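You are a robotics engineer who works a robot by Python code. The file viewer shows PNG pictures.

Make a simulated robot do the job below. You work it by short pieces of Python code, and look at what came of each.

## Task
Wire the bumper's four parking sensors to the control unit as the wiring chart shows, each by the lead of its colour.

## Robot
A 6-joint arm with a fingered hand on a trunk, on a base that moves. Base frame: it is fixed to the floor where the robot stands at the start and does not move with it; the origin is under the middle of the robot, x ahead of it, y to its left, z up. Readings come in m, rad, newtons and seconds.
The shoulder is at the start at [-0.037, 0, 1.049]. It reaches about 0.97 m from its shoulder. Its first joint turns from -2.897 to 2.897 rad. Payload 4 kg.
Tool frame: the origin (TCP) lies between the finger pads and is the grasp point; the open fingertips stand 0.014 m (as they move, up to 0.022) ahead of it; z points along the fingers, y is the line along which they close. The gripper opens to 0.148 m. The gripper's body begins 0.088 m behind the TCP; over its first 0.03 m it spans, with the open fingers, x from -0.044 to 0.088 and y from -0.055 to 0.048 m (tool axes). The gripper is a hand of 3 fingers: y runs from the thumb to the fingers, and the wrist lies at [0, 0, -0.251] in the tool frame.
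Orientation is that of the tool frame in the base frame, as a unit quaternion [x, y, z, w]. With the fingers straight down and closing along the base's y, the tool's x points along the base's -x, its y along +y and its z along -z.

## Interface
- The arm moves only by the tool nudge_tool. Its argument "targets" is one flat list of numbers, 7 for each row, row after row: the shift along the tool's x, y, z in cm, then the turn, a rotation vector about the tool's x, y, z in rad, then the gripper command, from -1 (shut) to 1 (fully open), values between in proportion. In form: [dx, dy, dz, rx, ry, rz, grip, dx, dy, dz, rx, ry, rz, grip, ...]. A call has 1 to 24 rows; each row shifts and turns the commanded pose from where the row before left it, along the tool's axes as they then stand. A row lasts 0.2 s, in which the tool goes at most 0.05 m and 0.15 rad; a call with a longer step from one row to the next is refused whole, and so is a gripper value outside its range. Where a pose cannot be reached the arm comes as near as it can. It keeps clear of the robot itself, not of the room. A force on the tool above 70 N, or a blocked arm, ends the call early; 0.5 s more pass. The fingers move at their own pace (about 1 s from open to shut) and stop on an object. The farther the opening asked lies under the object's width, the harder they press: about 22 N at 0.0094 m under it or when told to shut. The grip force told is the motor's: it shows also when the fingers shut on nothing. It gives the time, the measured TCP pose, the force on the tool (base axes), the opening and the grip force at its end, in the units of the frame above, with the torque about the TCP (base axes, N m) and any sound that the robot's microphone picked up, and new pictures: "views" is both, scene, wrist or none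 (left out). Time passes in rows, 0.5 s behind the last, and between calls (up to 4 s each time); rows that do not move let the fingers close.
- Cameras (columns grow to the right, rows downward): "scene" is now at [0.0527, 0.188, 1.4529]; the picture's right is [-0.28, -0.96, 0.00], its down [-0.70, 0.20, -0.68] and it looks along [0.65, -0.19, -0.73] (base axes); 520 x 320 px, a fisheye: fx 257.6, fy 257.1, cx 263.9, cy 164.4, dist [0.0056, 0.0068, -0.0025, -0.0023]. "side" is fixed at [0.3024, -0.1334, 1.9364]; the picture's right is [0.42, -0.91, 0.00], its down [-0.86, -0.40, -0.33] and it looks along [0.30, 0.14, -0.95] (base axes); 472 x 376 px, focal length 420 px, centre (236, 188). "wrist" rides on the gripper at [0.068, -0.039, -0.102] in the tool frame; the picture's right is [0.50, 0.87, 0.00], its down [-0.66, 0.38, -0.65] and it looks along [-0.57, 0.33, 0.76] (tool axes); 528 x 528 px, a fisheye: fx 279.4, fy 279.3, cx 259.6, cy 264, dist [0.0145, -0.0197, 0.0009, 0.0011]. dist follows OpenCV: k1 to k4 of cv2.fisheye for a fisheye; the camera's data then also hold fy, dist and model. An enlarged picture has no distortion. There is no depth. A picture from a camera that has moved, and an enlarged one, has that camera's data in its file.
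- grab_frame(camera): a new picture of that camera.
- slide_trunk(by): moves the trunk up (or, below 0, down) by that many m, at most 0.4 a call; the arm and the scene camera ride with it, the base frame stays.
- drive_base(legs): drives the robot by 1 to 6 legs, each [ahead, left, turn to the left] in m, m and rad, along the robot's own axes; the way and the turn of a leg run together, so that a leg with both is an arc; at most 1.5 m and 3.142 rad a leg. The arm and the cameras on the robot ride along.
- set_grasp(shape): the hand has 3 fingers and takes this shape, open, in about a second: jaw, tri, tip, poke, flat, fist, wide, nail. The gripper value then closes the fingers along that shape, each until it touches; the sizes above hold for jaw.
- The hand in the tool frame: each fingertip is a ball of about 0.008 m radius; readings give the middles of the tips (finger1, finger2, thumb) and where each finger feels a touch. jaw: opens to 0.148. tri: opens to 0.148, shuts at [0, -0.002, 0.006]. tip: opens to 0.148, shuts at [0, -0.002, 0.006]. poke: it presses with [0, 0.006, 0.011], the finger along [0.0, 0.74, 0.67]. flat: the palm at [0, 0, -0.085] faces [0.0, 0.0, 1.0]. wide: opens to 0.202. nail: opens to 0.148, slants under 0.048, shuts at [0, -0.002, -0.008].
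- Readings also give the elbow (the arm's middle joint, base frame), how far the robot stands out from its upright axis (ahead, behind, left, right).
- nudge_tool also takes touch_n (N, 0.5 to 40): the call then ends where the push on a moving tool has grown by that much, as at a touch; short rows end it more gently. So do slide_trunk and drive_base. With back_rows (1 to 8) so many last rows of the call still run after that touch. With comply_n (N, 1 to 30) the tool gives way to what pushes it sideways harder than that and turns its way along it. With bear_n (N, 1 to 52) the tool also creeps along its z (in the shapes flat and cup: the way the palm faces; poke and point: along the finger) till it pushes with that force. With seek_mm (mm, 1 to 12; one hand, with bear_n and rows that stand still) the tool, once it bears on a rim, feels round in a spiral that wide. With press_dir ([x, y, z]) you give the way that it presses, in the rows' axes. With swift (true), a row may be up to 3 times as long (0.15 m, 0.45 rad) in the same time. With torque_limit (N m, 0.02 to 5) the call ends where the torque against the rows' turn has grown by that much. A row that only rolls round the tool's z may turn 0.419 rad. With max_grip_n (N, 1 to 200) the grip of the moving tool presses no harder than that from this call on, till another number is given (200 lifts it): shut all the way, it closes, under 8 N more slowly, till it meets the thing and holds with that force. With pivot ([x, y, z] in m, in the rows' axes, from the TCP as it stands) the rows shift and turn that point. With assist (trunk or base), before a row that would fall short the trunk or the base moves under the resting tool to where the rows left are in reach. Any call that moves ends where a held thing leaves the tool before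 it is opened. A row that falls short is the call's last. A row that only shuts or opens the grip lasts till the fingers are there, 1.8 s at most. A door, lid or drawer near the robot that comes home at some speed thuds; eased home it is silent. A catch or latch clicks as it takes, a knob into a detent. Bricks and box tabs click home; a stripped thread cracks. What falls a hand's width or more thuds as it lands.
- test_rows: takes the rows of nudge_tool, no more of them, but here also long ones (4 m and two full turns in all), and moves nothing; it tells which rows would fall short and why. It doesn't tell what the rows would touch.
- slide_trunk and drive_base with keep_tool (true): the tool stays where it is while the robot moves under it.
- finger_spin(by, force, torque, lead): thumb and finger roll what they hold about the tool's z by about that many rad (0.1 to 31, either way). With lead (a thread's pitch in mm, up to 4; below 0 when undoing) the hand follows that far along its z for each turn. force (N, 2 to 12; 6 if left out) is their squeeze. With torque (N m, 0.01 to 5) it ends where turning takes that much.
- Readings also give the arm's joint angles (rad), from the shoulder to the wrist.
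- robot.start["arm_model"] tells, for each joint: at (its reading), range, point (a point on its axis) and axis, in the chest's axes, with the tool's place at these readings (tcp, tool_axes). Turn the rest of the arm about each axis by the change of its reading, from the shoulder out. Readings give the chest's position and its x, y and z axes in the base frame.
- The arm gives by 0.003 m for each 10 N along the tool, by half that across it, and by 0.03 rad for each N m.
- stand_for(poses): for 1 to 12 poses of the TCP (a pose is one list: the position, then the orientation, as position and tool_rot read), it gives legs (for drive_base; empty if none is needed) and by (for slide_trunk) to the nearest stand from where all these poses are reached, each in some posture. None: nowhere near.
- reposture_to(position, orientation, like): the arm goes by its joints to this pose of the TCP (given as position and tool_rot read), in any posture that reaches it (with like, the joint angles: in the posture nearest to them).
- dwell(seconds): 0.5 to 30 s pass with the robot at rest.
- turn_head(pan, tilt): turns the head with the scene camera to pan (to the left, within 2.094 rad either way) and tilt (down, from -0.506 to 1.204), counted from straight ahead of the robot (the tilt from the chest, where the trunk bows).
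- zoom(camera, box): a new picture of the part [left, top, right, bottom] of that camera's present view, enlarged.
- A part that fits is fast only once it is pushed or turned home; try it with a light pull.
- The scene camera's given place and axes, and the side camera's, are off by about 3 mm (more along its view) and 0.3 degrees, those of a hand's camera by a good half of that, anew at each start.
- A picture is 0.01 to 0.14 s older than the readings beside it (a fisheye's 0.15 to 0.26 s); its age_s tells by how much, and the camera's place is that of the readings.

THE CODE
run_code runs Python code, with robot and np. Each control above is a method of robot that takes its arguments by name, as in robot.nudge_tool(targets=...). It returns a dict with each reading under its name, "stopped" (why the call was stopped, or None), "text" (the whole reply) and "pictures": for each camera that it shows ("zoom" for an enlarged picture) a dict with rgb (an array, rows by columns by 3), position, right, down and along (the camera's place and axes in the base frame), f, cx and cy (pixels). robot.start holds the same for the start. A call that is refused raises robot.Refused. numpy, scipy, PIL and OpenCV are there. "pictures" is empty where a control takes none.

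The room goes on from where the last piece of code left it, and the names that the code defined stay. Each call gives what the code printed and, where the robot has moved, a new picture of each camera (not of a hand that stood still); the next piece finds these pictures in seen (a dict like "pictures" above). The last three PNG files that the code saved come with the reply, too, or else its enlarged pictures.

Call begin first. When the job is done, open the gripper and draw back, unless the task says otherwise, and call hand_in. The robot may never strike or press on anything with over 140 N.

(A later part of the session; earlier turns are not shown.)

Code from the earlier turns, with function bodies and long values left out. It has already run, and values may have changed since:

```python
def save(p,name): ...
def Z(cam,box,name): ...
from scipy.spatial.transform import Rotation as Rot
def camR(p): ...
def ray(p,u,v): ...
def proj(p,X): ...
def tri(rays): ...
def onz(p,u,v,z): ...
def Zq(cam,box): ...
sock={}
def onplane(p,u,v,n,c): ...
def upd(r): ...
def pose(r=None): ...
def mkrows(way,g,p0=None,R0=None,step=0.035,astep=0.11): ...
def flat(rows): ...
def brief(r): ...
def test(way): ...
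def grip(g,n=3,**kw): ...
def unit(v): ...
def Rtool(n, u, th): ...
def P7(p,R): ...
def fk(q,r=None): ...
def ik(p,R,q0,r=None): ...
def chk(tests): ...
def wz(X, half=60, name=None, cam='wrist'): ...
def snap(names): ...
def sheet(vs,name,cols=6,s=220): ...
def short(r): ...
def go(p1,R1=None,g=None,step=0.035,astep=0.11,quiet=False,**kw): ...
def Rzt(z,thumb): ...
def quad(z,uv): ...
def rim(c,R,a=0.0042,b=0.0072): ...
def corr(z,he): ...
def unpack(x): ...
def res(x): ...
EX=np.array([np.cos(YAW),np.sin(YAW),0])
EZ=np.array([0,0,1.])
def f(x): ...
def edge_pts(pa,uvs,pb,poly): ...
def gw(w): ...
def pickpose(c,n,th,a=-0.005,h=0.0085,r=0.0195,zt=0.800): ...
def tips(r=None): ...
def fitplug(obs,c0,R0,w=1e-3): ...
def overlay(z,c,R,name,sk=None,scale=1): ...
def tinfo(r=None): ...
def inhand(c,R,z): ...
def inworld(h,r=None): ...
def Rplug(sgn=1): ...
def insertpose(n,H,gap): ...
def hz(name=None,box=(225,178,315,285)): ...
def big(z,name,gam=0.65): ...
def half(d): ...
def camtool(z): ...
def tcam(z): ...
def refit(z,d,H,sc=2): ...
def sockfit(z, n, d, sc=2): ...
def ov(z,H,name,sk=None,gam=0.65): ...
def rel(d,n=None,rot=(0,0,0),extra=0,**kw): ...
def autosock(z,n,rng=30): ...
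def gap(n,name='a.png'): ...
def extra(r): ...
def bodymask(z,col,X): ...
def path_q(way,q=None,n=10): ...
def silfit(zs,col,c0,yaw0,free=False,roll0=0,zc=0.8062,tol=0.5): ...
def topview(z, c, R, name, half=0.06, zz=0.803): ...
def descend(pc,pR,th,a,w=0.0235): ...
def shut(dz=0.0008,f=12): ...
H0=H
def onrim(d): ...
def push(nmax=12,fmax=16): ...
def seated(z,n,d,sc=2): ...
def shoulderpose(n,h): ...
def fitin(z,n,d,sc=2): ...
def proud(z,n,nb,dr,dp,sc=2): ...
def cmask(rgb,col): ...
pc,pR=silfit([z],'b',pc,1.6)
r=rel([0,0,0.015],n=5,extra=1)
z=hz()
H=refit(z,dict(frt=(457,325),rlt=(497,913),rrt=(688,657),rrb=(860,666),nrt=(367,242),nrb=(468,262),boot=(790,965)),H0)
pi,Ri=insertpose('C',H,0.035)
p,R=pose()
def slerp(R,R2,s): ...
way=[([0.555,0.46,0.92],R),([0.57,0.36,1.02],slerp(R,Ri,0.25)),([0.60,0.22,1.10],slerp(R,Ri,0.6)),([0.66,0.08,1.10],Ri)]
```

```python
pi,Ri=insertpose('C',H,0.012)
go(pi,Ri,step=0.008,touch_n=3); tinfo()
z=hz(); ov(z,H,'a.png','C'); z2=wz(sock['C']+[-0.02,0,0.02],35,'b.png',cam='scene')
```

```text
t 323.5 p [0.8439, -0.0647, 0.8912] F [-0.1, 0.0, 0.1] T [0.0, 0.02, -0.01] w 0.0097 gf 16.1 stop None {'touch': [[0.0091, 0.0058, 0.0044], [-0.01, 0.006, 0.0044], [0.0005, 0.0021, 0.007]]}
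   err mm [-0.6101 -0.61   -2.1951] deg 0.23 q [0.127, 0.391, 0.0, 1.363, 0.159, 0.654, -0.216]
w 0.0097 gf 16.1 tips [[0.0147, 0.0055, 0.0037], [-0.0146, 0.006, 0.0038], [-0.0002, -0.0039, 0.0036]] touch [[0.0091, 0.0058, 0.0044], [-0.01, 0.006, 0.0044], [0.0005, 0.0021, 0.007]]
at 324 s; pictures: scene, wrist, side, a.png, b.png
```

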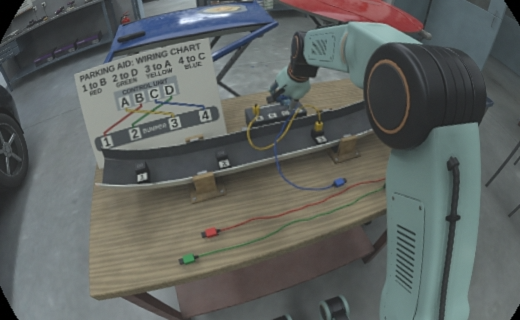

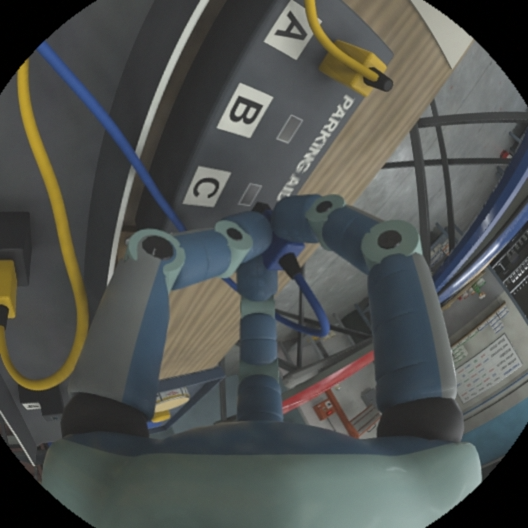

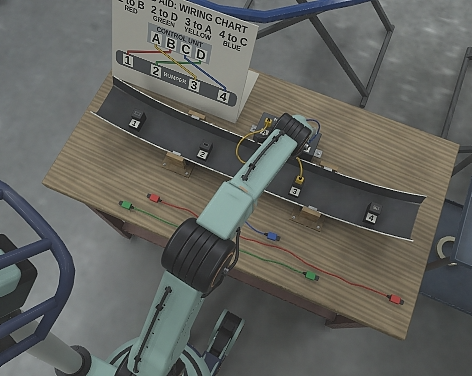

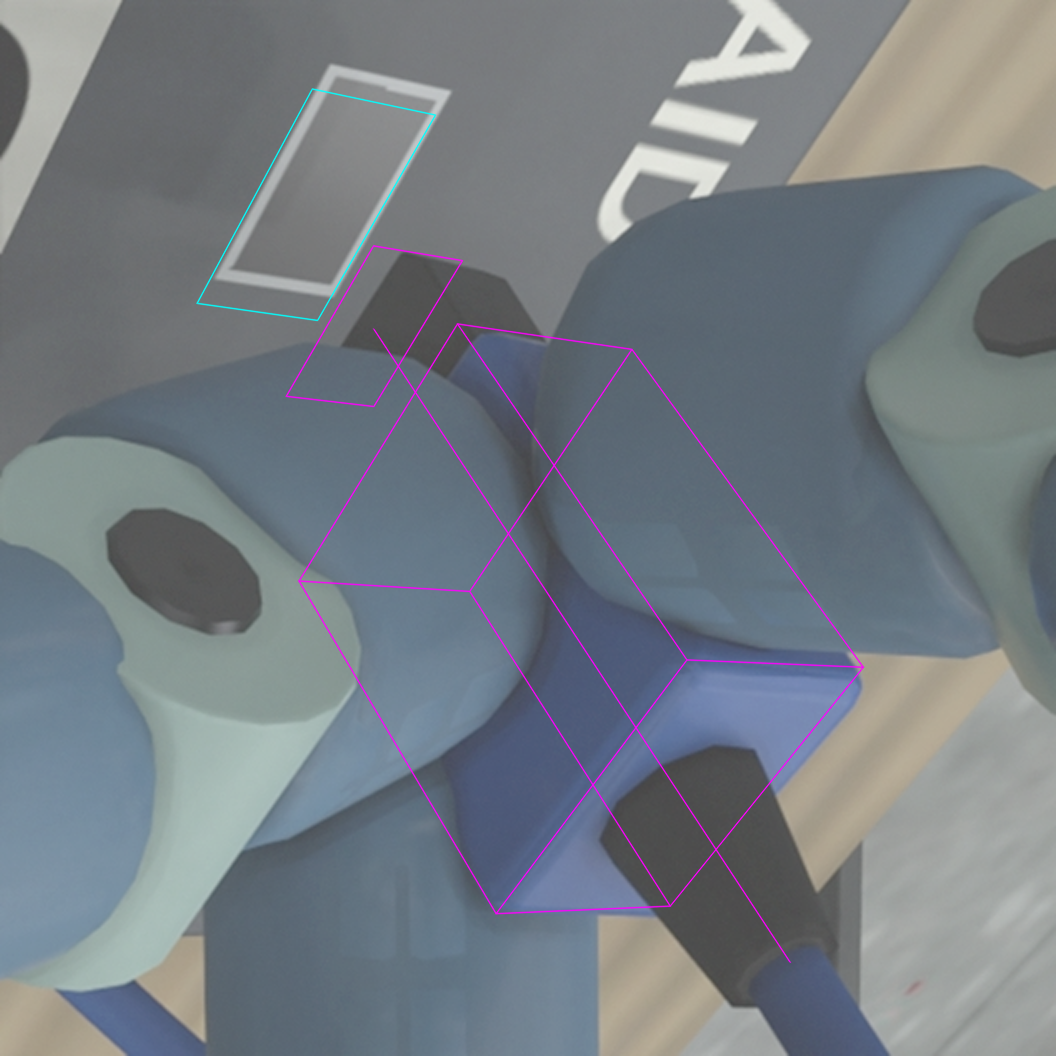

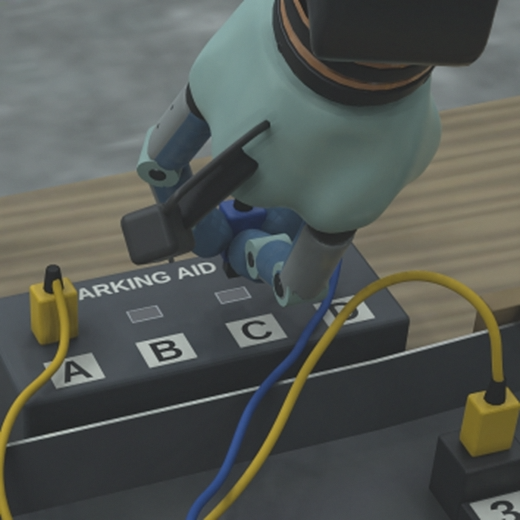

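```python
H=refit(z,dict(frt=(478,330),rlt=(497,917),rrt=(686,663),rrb=(865,673),nrt=(403,252),nrb=(505,277),boot=(783,972)),H)
def enter(n):
    pi,Ri=insertpose(n,H,0.007); go(pi,Ri,step=0.004,touch_n=3,quiet=True)
    d,z=gap(n); r=rel([-d[0],-d[1],0.004-d[2]],extra=1)
    d1,z=gap(n); mv=np.array([-d1[0]*0.6,-d1[1]*0.6,0.002-d1[2]]); r=rel(mv,extra=1)
    d2,z=gap(n); r=rel([-d2[0]*0.5,-d2[1]*0.5,0],n=1)
    r=rel([0,0,-0.007],n=8,touch_n=3); brief(r)
    d,z=gap(n); onrim(d); return d,z
d,z=enter('C')
```

```text
res [-0.  -0.   0.1 -0.8 -1.9 -0.4  2.5  2.5  2.2  1.9 -3.1 -1.9 -0.1 -1.1  0.3  0.3  0. ] 
H [0.0001 0.0081 0.0096] tip [-0.0001 -0.0019  0.03  ] drot [-1.1204  3.8823 -0.004 ] theta 63.846850226232256
touch in plug [array([-3.7, -9.2,  3.9]), array([-3.7,  9.9,  4.7]), array([ 0.3, -0.8,  6.5])]
sock shift [0.71 0.26 0.47] [ 0.   0.  -0.2 -0.1  1.   0.4  0.7]
tip-sock [ 0.58 -1.2   7.38] [0.  0.3 0.3]
sock shift [0.96 0.73 0.46] [ 0.1 -0.  -0.3  0.   1.4  1.   0.7]
tip-sock [-0.2  -0.83  4.51] [-0.2  0.2  0.4]
sock shift [ 0.14  2.14 -1.09] [-0.1 -0.2 -0.1  0.7  0.2  3.1 -1.6]
tip-sock [-0.48 -0.94  2.76] [-0.2  0.2  0.4]
t 327.6 p [0.8439, -0.0625, 0.8806] F [0.0, -1.2, 0.7] T [-0.01, -0.04, 0.02] w 0.0096 gf 16.4 stop stopped in row 7: the force on the tool changed by as much as was asked; the commanded pose now lies on the row's line, as far along as the tool got {'touch': [[0.0087, 0.0063, 0.0031], [-0.0089, 0.0064, 0.0031], [0.0003, 0.0018, 0.0059]]}
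sock shift [0.72 0.49 0.4 ] [ 0.  -0.  -0.3  0.   1.   0.7  0.6]
tip-sock [-0.86  0.81 -1.62] [-0.2  0.2  0.4]
if at the rim plane: [-2.27  1.86  0.  ]
at 328 s; pictures: scene, wrist, side, a.png
```

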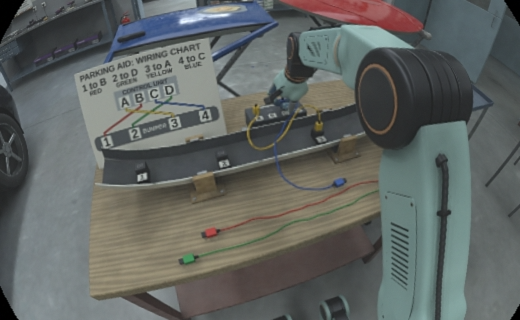

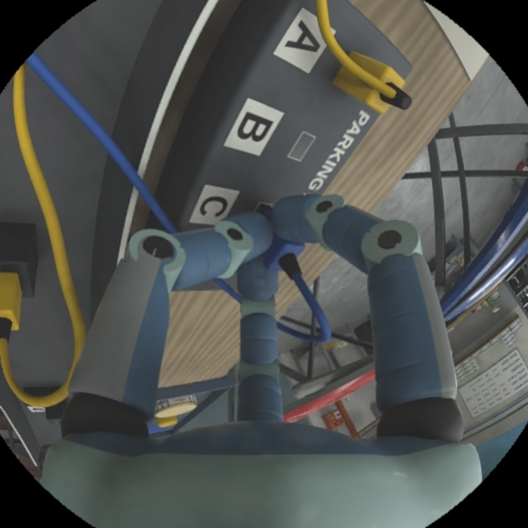

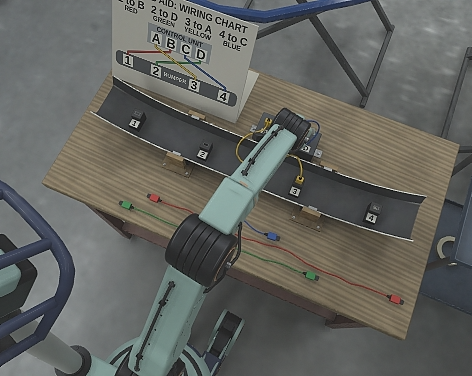

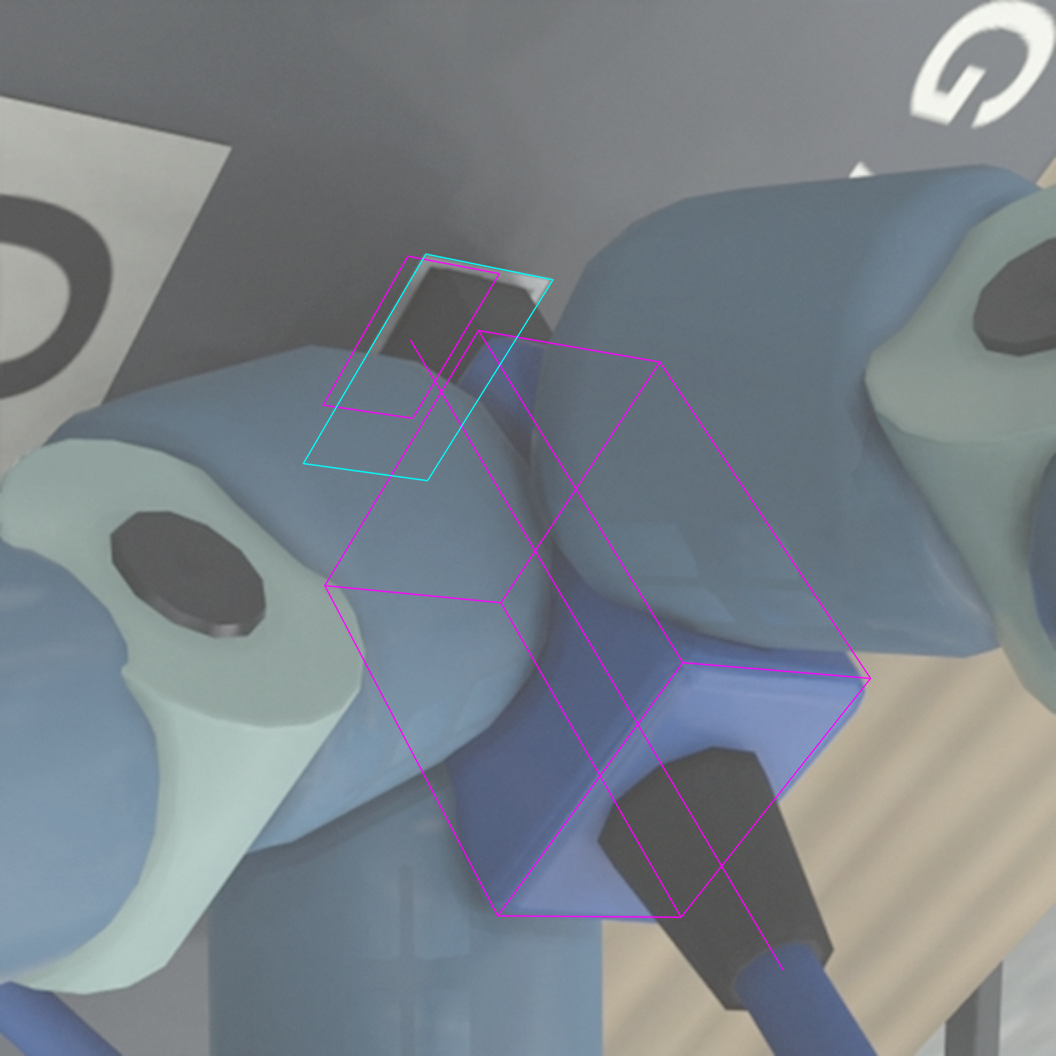

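```python
def push(n,nmax=12,fmax=17):
    zs=insertpose(n,H,-0.0111)[0][2]; print('seat z',round(zs,4))
    for i in range(nmax):
        r=rel([0,0,-0.002],n=2,extra=2); F=np.array(r['mean force'])
        print(r['position'],F,r['width'],r['stopped'],extra(r))
        if r['stopped'] or F[2]>fmax or extra(r) or r['position'][2]<zs-0.003: break
        lat=np.clip(F[:2],-4,4)*(np.abs(F[:2])>2.0)
        if lat.any(): rel([lat[0]*0.00015,lat[1]*0.00015,0],n=1)
    return r
r=push('C'); tinfo()
z=hz(); ov(z,H,'a.png','C')
```

```text
seat z 0.8707
[0.8439, -0.0625, 0.8801] [ 0.33 -1.38  3.98] 0.0096 None {}
[0.8449, -0.0619, 0.8787] [-0.79 -2.14  6.79] 0.0097 None {}
[0.844, -0.0625, 0.8762] [-0.89 -0.24  6.16] 0.0095 None {}
[0.8436, -0.0622, 0.875] [-0.85 -1.52  8.31] 0.0105 None {}
[0.8444, -0.063, 0.8754] [-0.94 -0.47  9.41] 0.0106 None {}
[0.8428, -0.0627, 0.8745] [-1.56  0.11 11.17] 0.0108 None {}
[0.8438, -0.062, 0.8718] [-1.8  -1.02  9.7 ] 0.0109 None {'heard': 'snap'}
w 0.0109 gf 16.1 tips [[0.0147, 0.0055, 0.0037], [-0.0146, 0.006, 0.0038], [0.0002, -0.0031, 0.0031]] touch [[0.0092, 0.0052, 0.0032], [-0.0091, 0.0067, 0.004], [0.0001, 0.0018, 0.007]]
at 335 s; pictures: scene, wrist, side, a.png
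```

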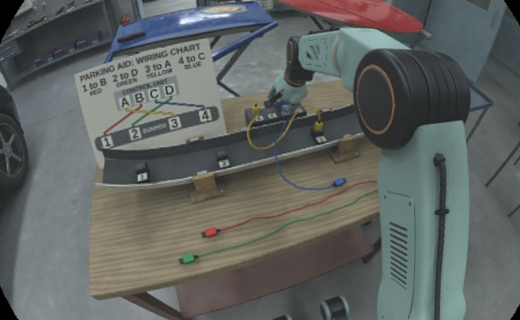

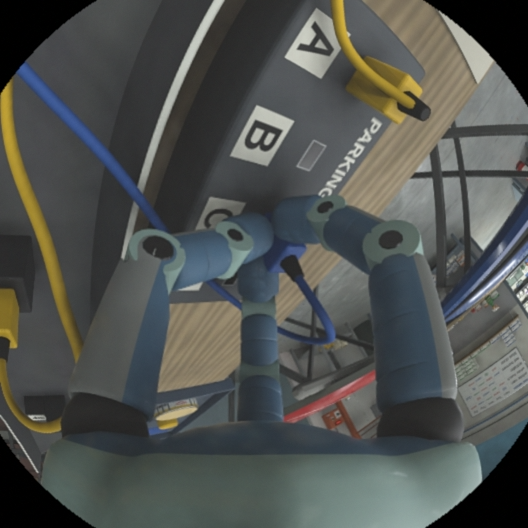

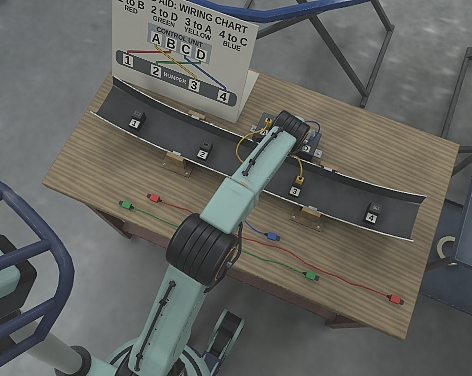

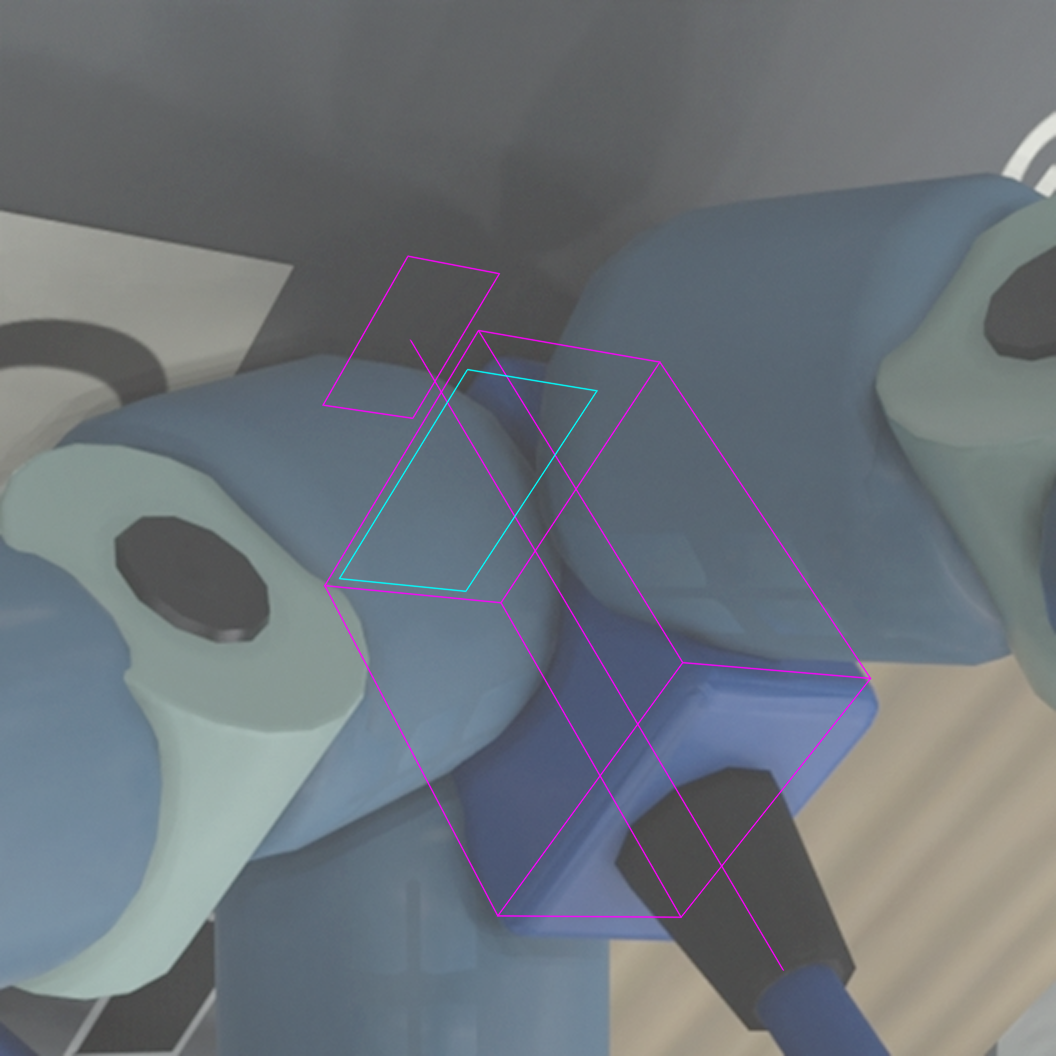

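```python
def finish(ff=14.5):
    for i in range(3):
        r=rel([0,0,-0.0015],n=2,extra=2); print(r['position'],r.get('mean force'),r['stopped'],extra(r))
        if r['mean force'][2]>ff: break
    for i in range(10):
        r=rel([0,0,0.0015],n=2,extra=2); print('up',r['position'],r.get('mean force'),r['stopped'],extra(r))
        if r['mean force'][2]<-2.0: break
    r=rel([0,0,-0.002],n=2,extra=1)
    r=grip(gw(0.0225),n=2); brief(r); print(extra(r))
finish()
r=rel([0,0,0.005],n=2,extra=1); brief(r)
p,R=pose()
r=go(p+[-0.02,0,0.018],R,step=0.005,touch_n=4)
r=go(p+[-0.045,0,0.04],R,step=0.008,touch_n=4)
z=wz(sock['C']+[0,0,0.012],70); big(z,'a.png')
```

```text
[0.8439, -0.0622, 0.8716] [-1.92, -0.15, 9.44] None {}
[0.8431, -0.0628, 0.8691] [-2.9, -1.64, 13.04] None {}
[0.8431, -0.063, 0.8691] [-2.03, -0.12, 13.37] None {}
up [0.8431, -0.063, 0.8692] [-2.2, 0.93, 11.42] None {}
up [0.8431, -0.063, 0.8693] [-1.4, 0.51, 10.11] None {}
up [0.8431, -0.063, 0.8695] [-1.81, 0.87, 7.62] None {}
up [0.8442, -0.0622, 0.8684] [-2.02, -1.2, 4.17] None {}
up [0.8442, -0.0623, 0.8684] [-2.19, 0.08, 4.58] None {}
up [0.8444, -0.0621, 0.8698] [-0.02, 0.41, -1.01] None {}
up [0.8448, -0.0625, 0.8716] [-1.18, -1.38, -4.66] None {}
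t 346.2 p [0.845, -0.0626, 0.8717] F [1.3, -0.1, 3.5] T [0.01, -0.01, 0.01] w 0.0208 gf 0.0 stop None {'touch': [[0.0083, 0.0075, 0.0051], [-0.0091, 0.007, 0.0052], [-0.0023, -0.0119, 0.0122]]}
{}
t 347.3 p [0.844, -0.0635, 0.875] F [0.6, 0.1, -1.0] T [-0.02, 0.05, 0.01] w 0.0186 gf 0.0 stop None {'touch': [[0.0101, 0.0059, 0.0054], [-0.0081, 0.0059, 0.0045], [-0.0023, -0.0147, 0.0139]]}
t 349.0 p [0.8237, -0.0626, 0.8948] F [0.2, 0.3, 0.0] T [0.03, 0.01, -0.04] w 0.0227 gf 0.2 stop None {}
   err mm [-0.3  0.9  1.8] deg 0.19 q [0.119, 0.365, 0.0, 1.375, 0.113, 0.728, -0.162]
t 350.7 p [0.8009, -0.0631, 0.9137] F [0.8, 0.6, 0.5] T [-0.01, -0.01, -0.03] w 0.0235 gf 0.1 stop None {}
   err mm [ 1.9  0.4 -1.3] deg 0.19 q [0.127, 0.284, 0.0, 1.454, 0.122, 0.731, -0.175]
at 351 s; pictures: scene, wrist, side, a.png
```

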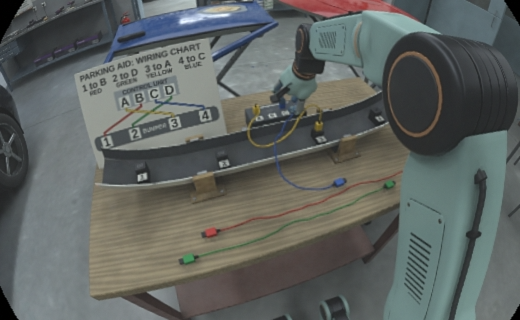

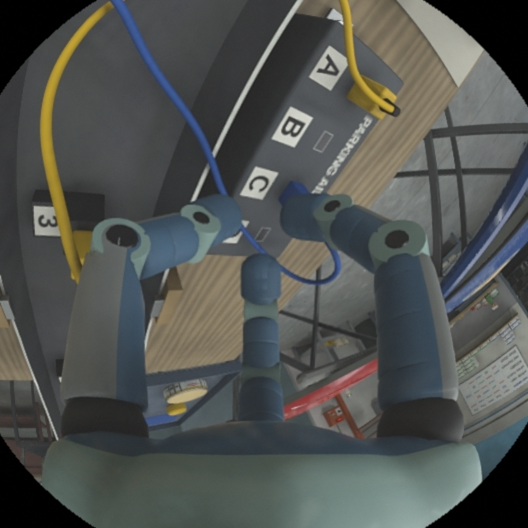

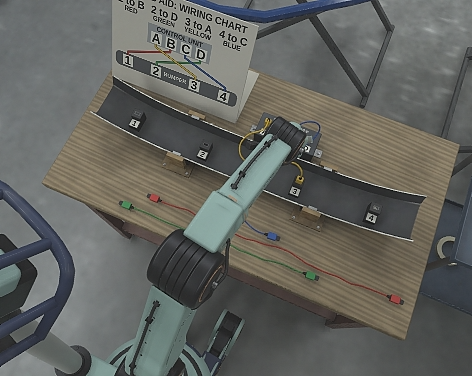

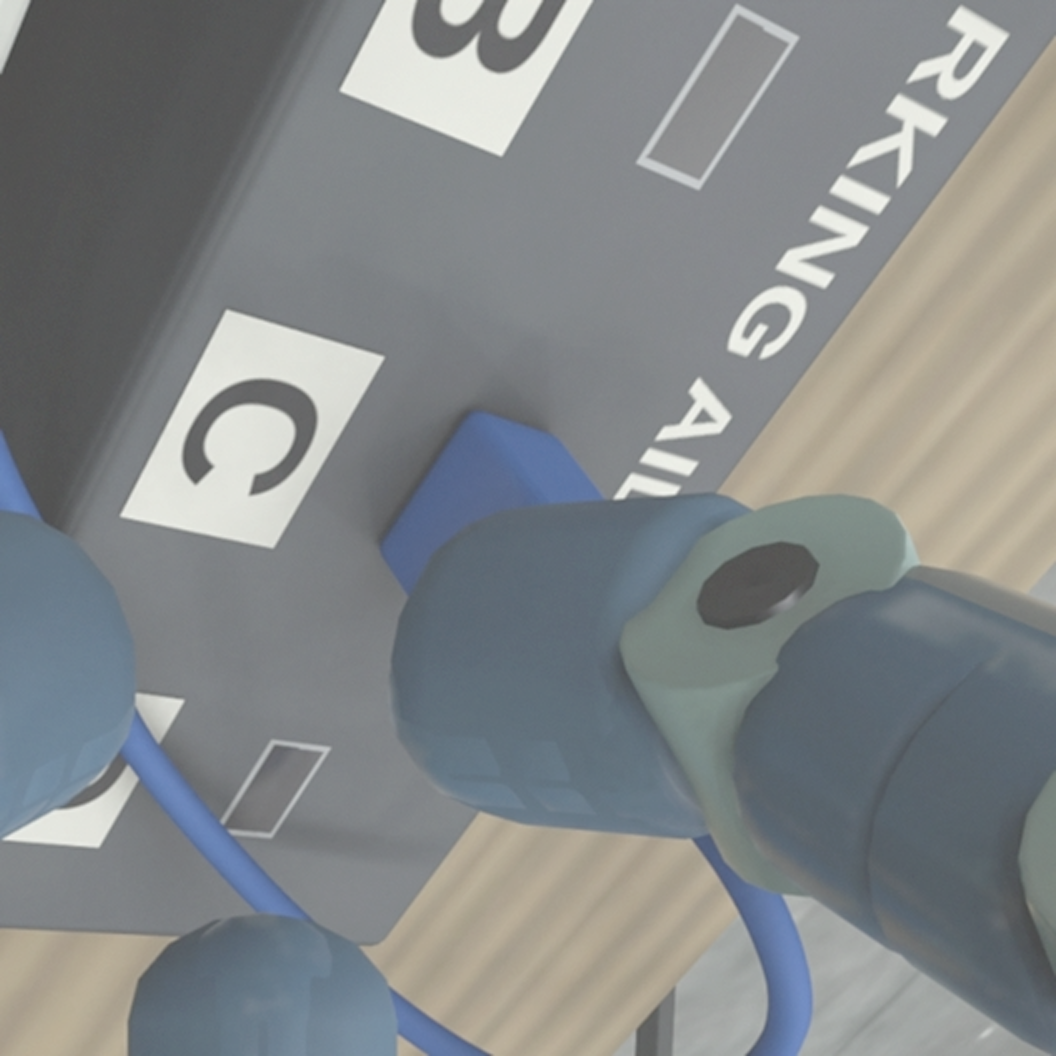

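```python
go([0.78,-0.05,0.98],step=0.012,touch_n=4,quiet=True)
go([0.62,-0.08,1.0],Rzt([0.2,-0.1,-1],[-1,-0.7,0]),g=-0.1,quiet=True)
z2=wz([0.575,-0.12,0.806],22,'c.png',cam='scene')
pc,pR=silfit([z2],'b',[0.575,-0.12,0.806],-1.57,tol=1.5)
pk,Rk=pickpose(pc,pR[:,0],55)
path_q([(pk+[0,0,0.1],Rk),(pk,Rk)])
go(pk+[0,0,0.12],Rk,quiet=True)
go(pk+[0,0,0.05],Rk,step=0.012,touch_n=3)
z=wz(pc,60)
pc,pR=silfit([z],'b',pc,-1.57,tol=0.7); overlay(z,pc,pR,'a.png'); topview(z,pc,pR,'b.png')
```

```text
plug [ 0.5667 -0.119   0.8062] yaw,roll,pitch [-85.9   0.2  -0.4] rms mm 0.44
[-0.24  0.06  0.    2.05 -1.06  1.3  -0.82] 0.0 min|q5| 1.14
[-0.23  0.26  0.    2.12 -1.15  1.17 -0.58] 0.0 min|q5| 1.17
t 362.1 p [0.5667, -0.1147, 0.8695] F [0.2, 0.1, 0.3] T [0.02, 0.03, -0.01] w 0.0669 gf 0.1 stop None {}
   err mm [ 0.3087 -0.0182 -0.4282] deg 0.33 q [-0.236, 0.162, 0.0, 2.091, -1.094, 1.23, -0.702]
plug [ 0.5695 -0.118   0.8062] yaw,roll,pitch [-84.8   0.   -0.2] rms mm 0.29
at 362 s; pictures: scene, wrist, side, c.png, a.png, b.png
```

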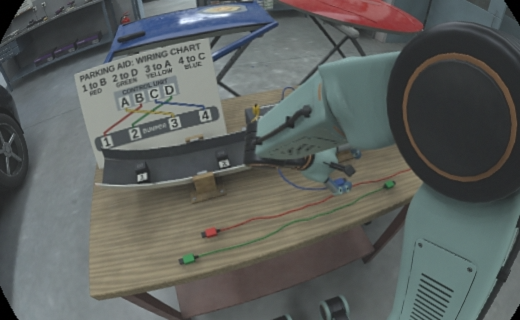

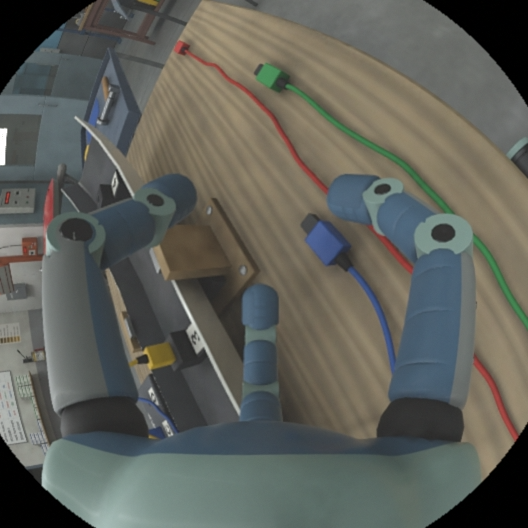

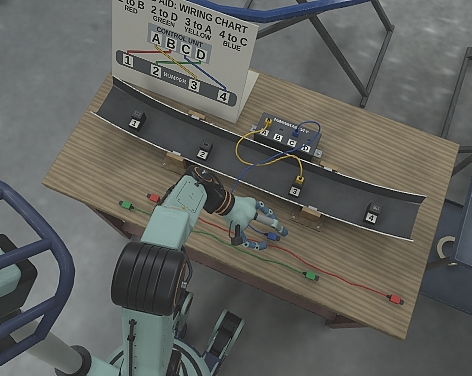

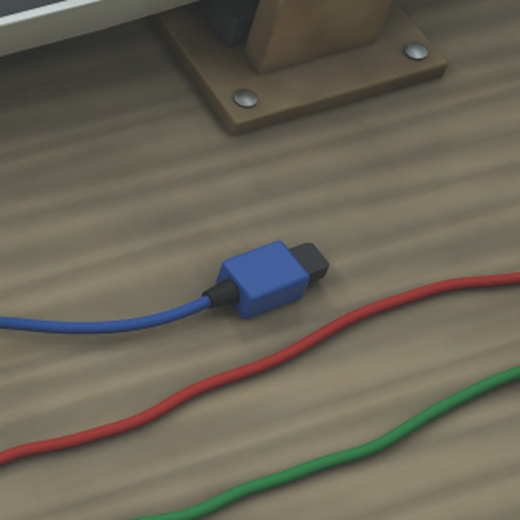

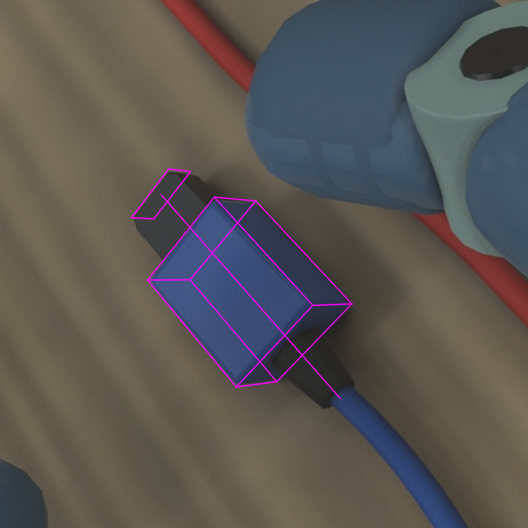

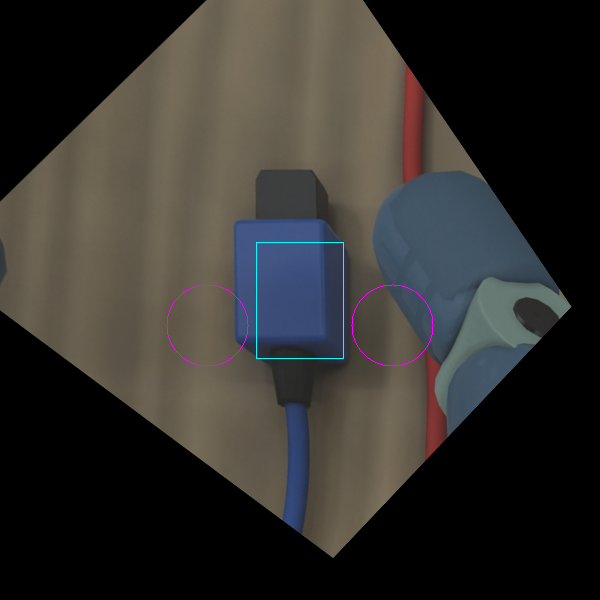

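```python
pk,Rk=descend(pc,pR,53,-0.0055,w=0.0225)
r=rel([0,0,-0.0008],n=1,extra=2); brief(r); print(((tips()-pc)@pR*1000).round(1))
z=hz('b.png',box=(215,160,345,300))
```

```text
t 368.8 p [0.5697, -0.1121, 0.82] F [-0.2, -1.3, 3.5] T [0.02, 0.05, 0.0] w 0.0222 gf 0.1 stop stopped in row 9: the force on the tool changed by as much as was asked; the commanded pose now lies on the row's line, as far along as the tool got {'touch': [None, [-0.0179, 0.0153, 0.0104], None]}
   err mm [0.6048 1.2342 5.5017] deg 0.35 q [-0.227, 0.248, 0.0, 2.124, -1.141, 1.134, -0.6]
[[ -5.6 -15.9   3.7]
 [ -7.5  17.7   3.3]
 [ 10.1   1.2  25.2]]
t 369.7 p [0.5697, -0.1122, 0.8204] F [0.3, -0.7, 5.0] T [-0.01, 0.04, 0.05] w 0.0217 gf 0.1 stop None {'touch': [[0.0089, 0.0094, 0.0065], [-0.0172, 0.0152, 0.0098], None]}
[[ -6.7 -15.4   3. ]
 [ -7.2  17.6   3.5]
 [ 10.2   1.2  25.6]]
at 370 s; pictures: scene, wrist, side, b.png
```

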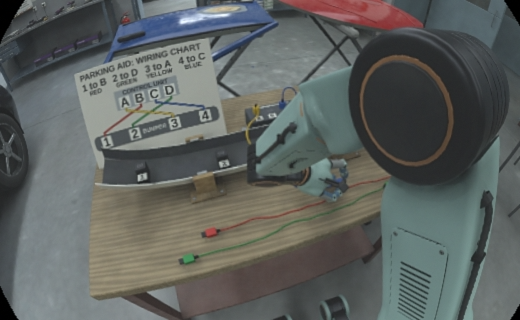

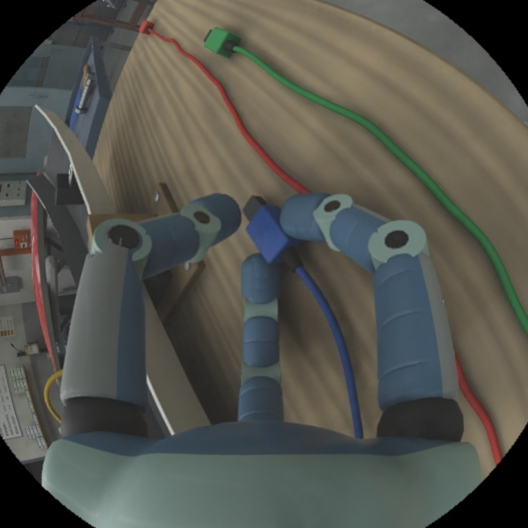

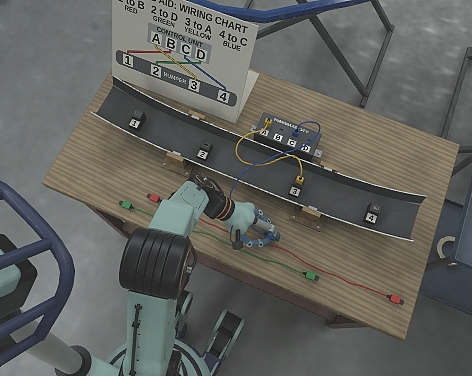

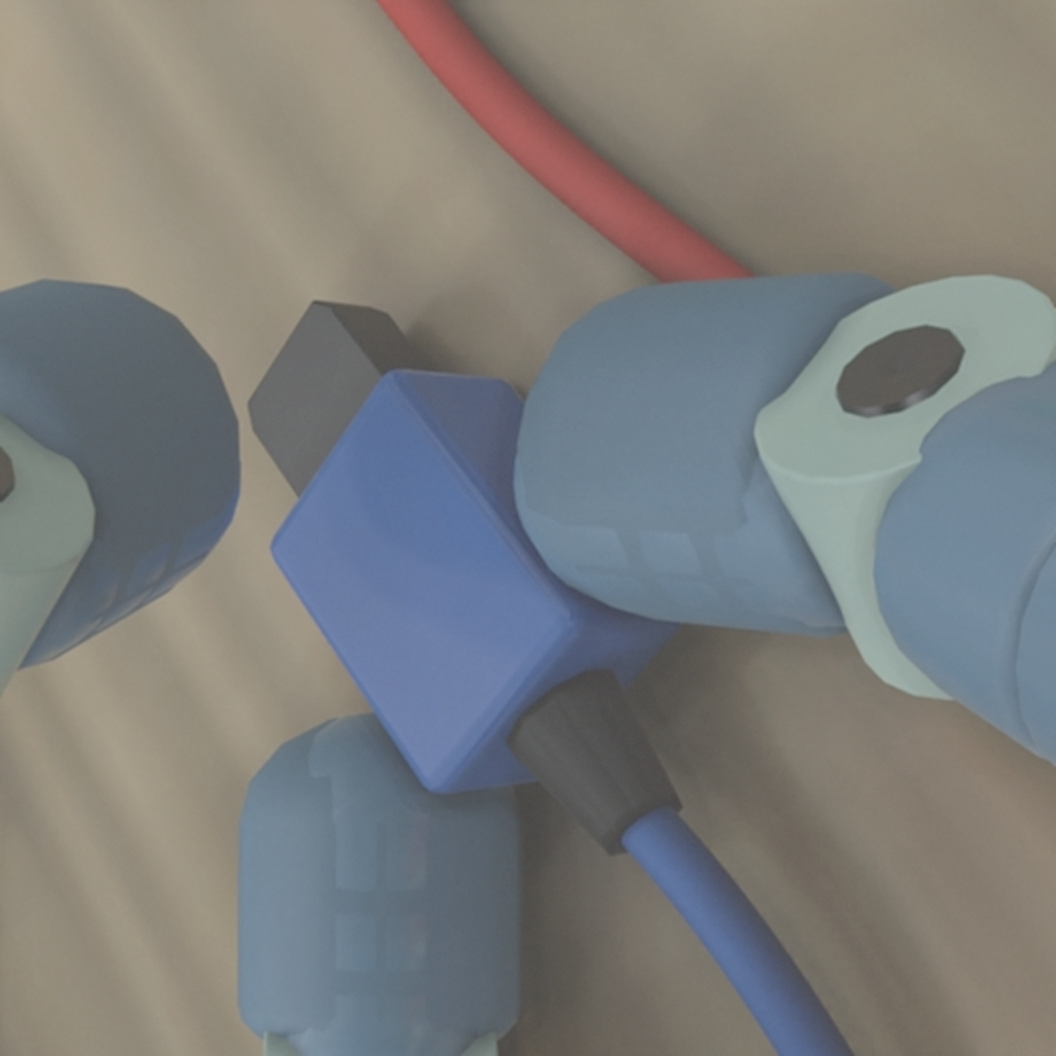

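```python
shut(f=16)
r=rel([0,0,0.02],n=6,extra=1); brief(r)
z=hz(); ov(z,H0,'a.png')
```

```text
t 372.2 p [0.5707, -0.1118, 0.8178] F [0.5, -0.3, 3.5] T [-0.01, 0.01, -0.01] w 0.0075 gf 15.7 stop None {'touch': [[0.0091, 0.0057, 0.005], [-0.0092, 0.0062, 0.0048], [0.0005, 0.0009, 0.0079]]}
[[ -5.7 -12.7   4. ]
 [ -6.5  16.3   2.4]
 [ -1.1   1.5  11.6]]
t 373.8 p [0.5696, -0.1114, 0.8357] F [-0.4, -0.7, 0.4] T [0.02, -0.02, 0.0] w 0.0074 gf 16.1 stop None {'touch': [[0.0104, 0.0057, 0.005], [-0.0078, 0.0069, 0.0053], [0.0004, 0.0029, 0.0056]]}
at 374 s; pictures: scene, wrist, side, a.png
```

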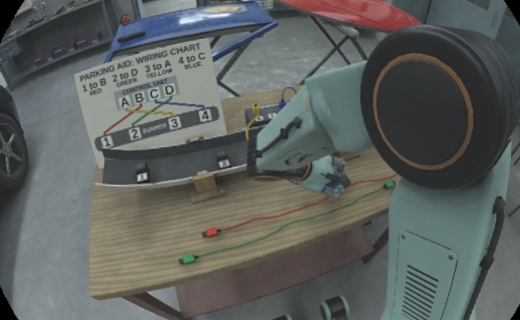

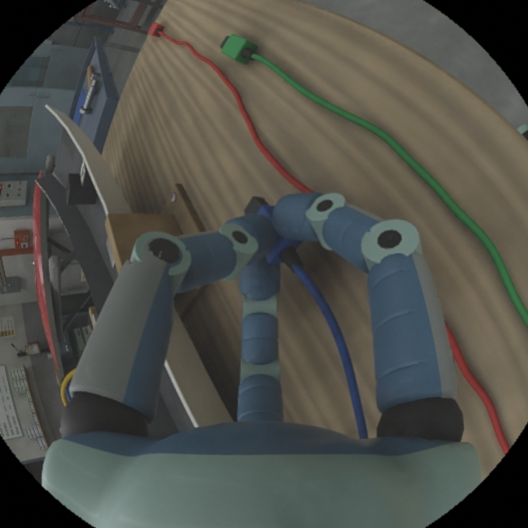

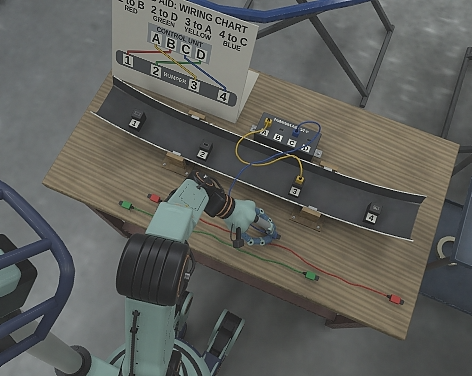

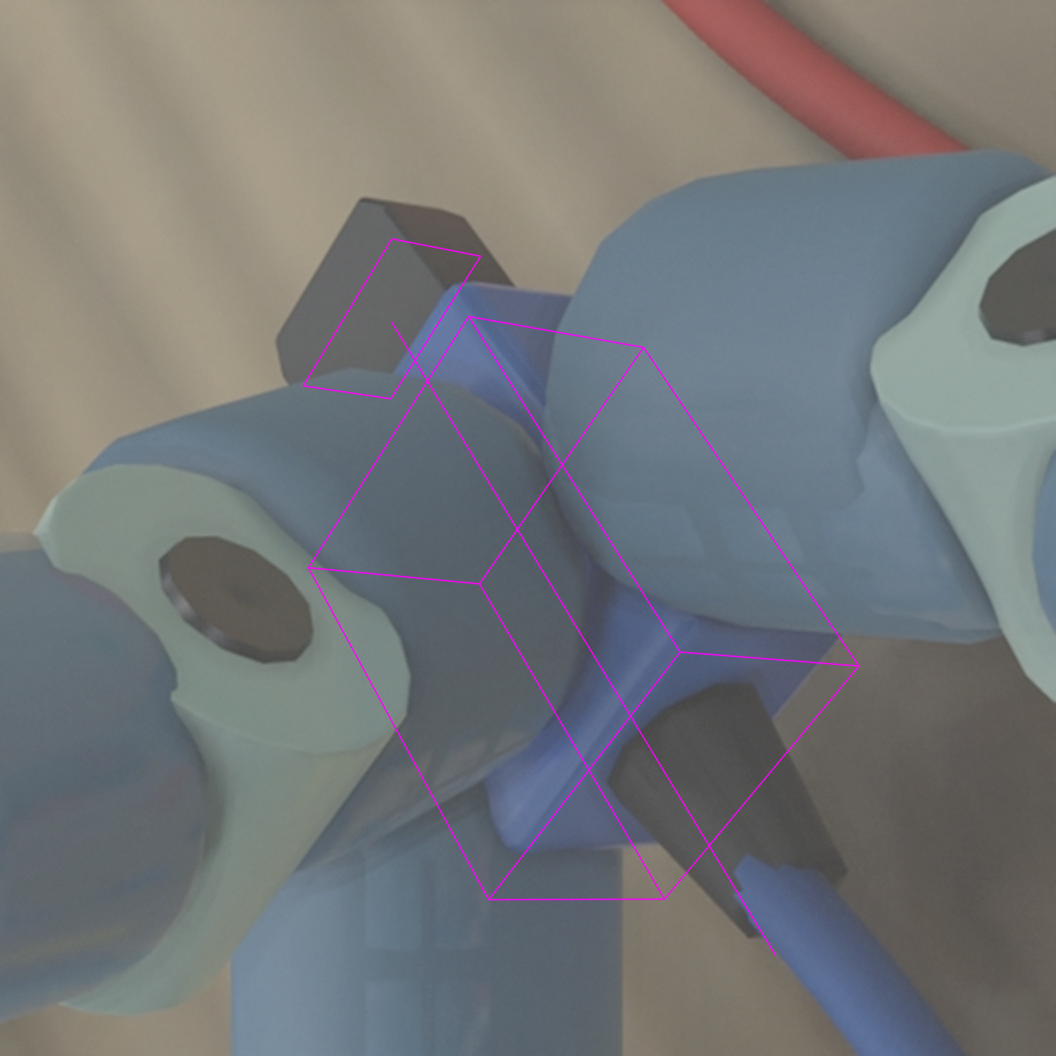

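```python
H=refit(z,dict(frt=(457,281),rlt=(508,852),rrt=(683,615),nrt=(360,197),nrb=(464,215),nlt=(276,338),boot=(795,903)),H0)
pi,Ri=insertpose('4',H,0.035)
p,R=pose(); Rh=Rzt([0.55,-0.45,-0.7],[-0.3,-1,0])
way=[([0.58,-0.08,0.95],R),([0.60,-0.07,1.12],slerp(R,Rh,0.5)),([0.60,-0.07,1.27],Rh)]
path_q(way+[([0.66,-0.30,1.24],Rh),([0.82,-0.33,1.05],Rtool(-EZ,-EX,45)),(pi+[0,0,0.04],Ri)])
for w in way:
    r=go(*w,step=0.02,astep=0.09,quiet=True,touch_n=3)
    if r['stopped']: break
tinfo()
z2=wz([0.72,-0.08,0.95],110,'a.png',cam='scene'); z3=wz([0.72,-0.1,0.9],100,'b.png',cam='side')
```

```text
res [-1.1 -0.3 -1.6  2.1  2.8 -0.3  3.6  0.2 -5.3 -3.7  3.4  3.1 -1.9 -1.   0.2 -0.1  1.2] 
H [0.     0.0074 0.0144] tip [ 0.0004 -0.0049  0.0335] drot [-1.394  -4.7442 -0.7341] theta 57.03811391751076
touch in plug [array([ -6.8, -10.8,   6. ]), array([-7.5,  7.4,  5.8]), array([-5. , -0.9,  8.6])]
[-0.31  0.05  0.    1.95 -0.99  1.38 -0.9 ] 0.0 min|q5| 1.17
[-0.29 -0.21  0.    1.67 -0.83  1.39 -1.  ] 0.0 min|q5| 1.37
[-0.22 -0.32  0.    1.35 -0.65  1.35 -1.01] 0.0 min|q5| 1.35
[ 0.63 -0.03  0.    1.15  0.05  1.05 -1.74] 0.0 min|q5| 1.05
[ 0.67  0.46  0.    0.97  0.73  0.97 -0.9 ] 0.0 min|q5| 0.97
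[ 0.73  0.3   0.    1.32  0.61  0.94 -0.93] 0.0 min|q5| 0.94
w 0.0055 gf 16.1 tips [[0.0139, 0.0077, 0.0054], [-0.0126, 0.0077, 0.0048], [0.0003, 0.0009, 0.0029]] touch [[0.0099, 0.0071, 0.005], [-0.0079, 0.0087, 0.0049], [-0.0002, 0.005, 0.0062]]
at 393 s; pictures: scene, wrist, side, a.png, b.png
```

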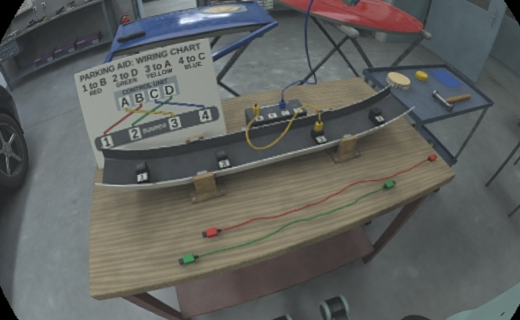

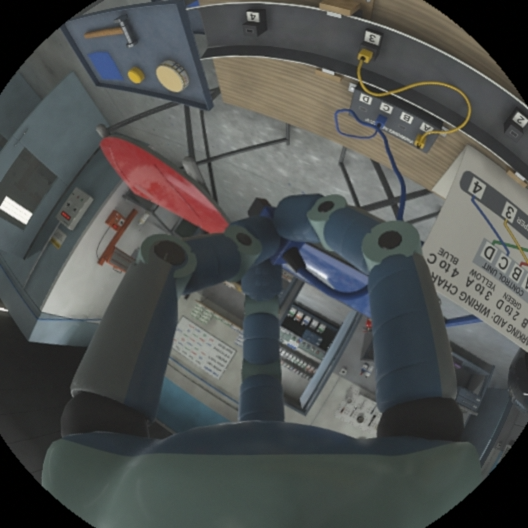

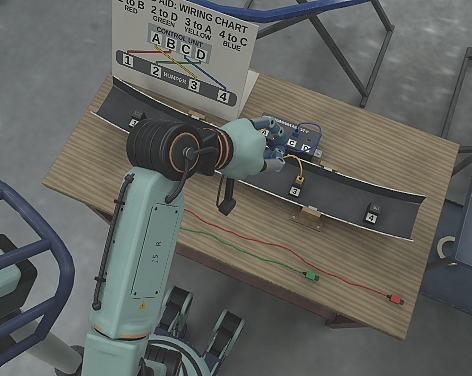

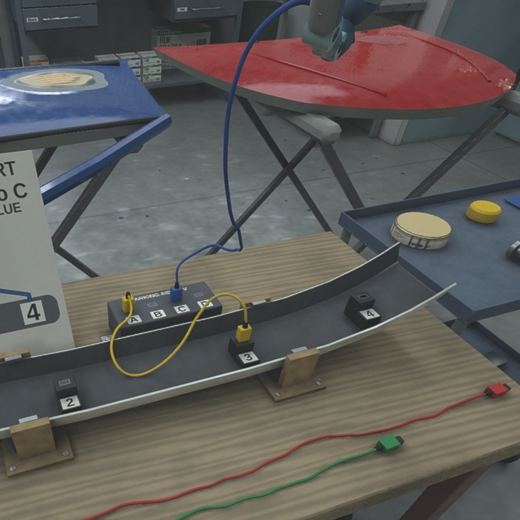

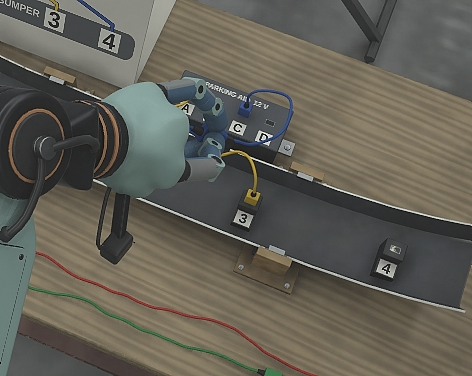

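```python
z=hz(); ov(z,H,'a.png')
```

```text
at 393 s; pictures: a.png
```

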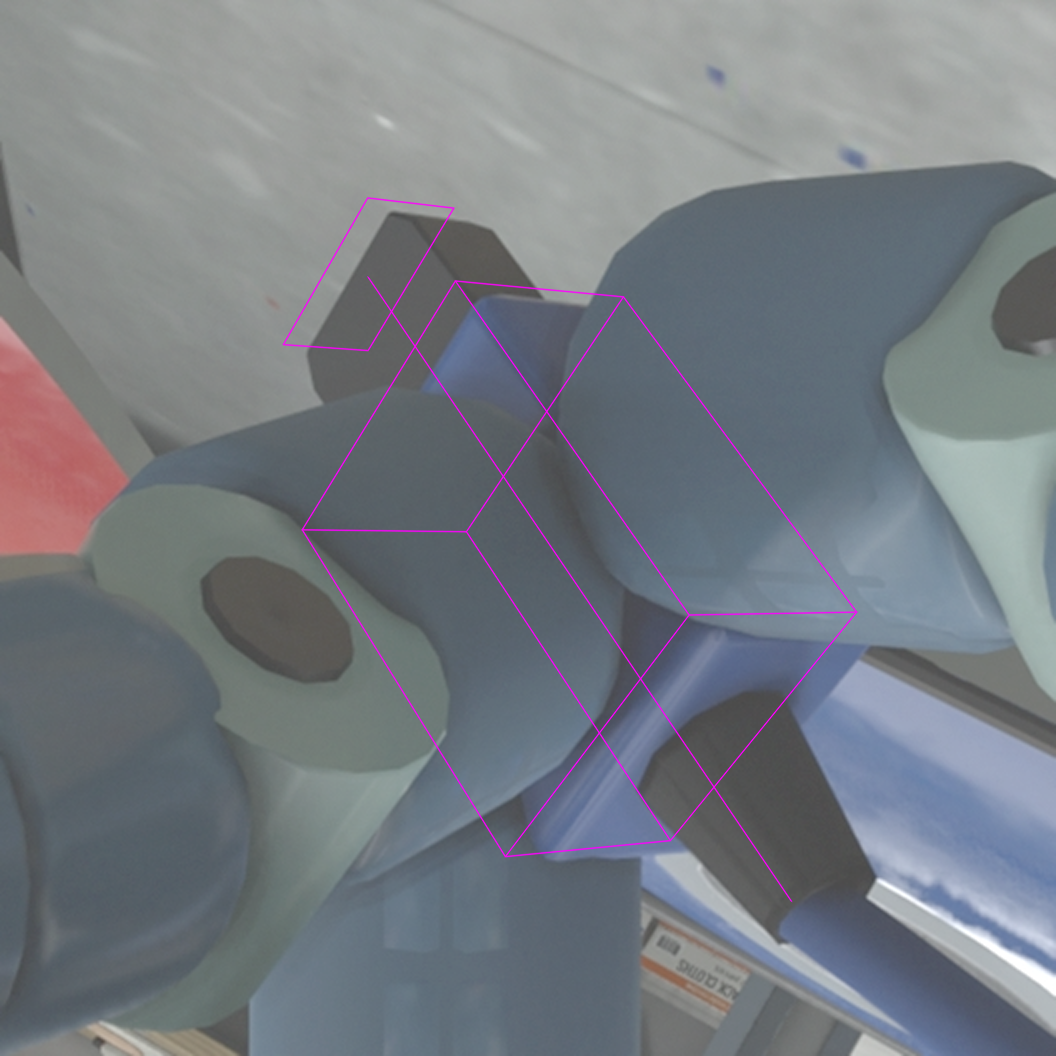

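```python
H=refit(z,dict(frt=(484,293),rlt=(547,863),rrt=(722,626),nrt=(391,212),nrb=(494,229),nlt=(306,352),boot=(825,908)),H)
pi,Ri=insertpose('4',H,0.035)
go([0.68,-0.28,1.22],Rh,step=0.035,quiet=True)
go([0.82,-0.33,1.05],Rtool(-EZ,-EX,45),step=0.035,quiet=True)
go([0.80,-0.335,0.99],Ri,step=0.025,quiet=True)
go(pi+[0,0,0.01],Ri,step=0.02); tinfo()
z=hz(); ov(z,H,'c.png','4')
z2=wz([0.78,-0.2,0.9],70,'a.png',cam='scene'); z3=wz([0.78,-0.2,0.9],80,'b.png',cam='side')
```

```text
res [ 1.2  0.8 -3.1  1.   0.6 -0.7  3.   0.1 -6.1 -3.9  3.7  3.   0.7 -0.2 -0.   0.7  0.2] 
H [-0.      0.0095  0.015 ] tip [ 0.0002 -0.0029  0.034 ] drot [-0.3589 -0.1748  0.339 ] theta 56.888036266562374
touch in plug [array([ -7. , -10.4,   6.9]), array([-8.1,  7.5,  6.6]), array([-5. , -0.3,  8.5])]
t 401.0 p [0.7187, -0.3349, 0.9629] F [0.7, -0.1, -0.2] T [-0.01, 0.06, 0.0] w 0.0051 gf 16.0 stop None {'touch': [[0.0094, 0.0065, 0.0049], [-0.0081, 0.008, 0.0053], [0.0006, 0.0055, 0.0059]]}
   err mm [-0.48    0.7361  3.1312] deg 0.26 q [0.721, 0.307, 0.0, 1.395, 0.637, 0.876, -0.965]
w 0.0051 gf 16.0 tips [[0.0139, 0.0077, 0.0054], [-0.0126, 0.0077, 0.0048], [0.0003, 0.0009, 0.0029]] touch [[0.0094, 0.0065, 0.0049], [-0.0081, 0.008, 0.0053], [0.0006, 0.0055, 0.0059]]
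at 401 s; pictures: scene, wrist, side, c.png, a.png, b.png
```

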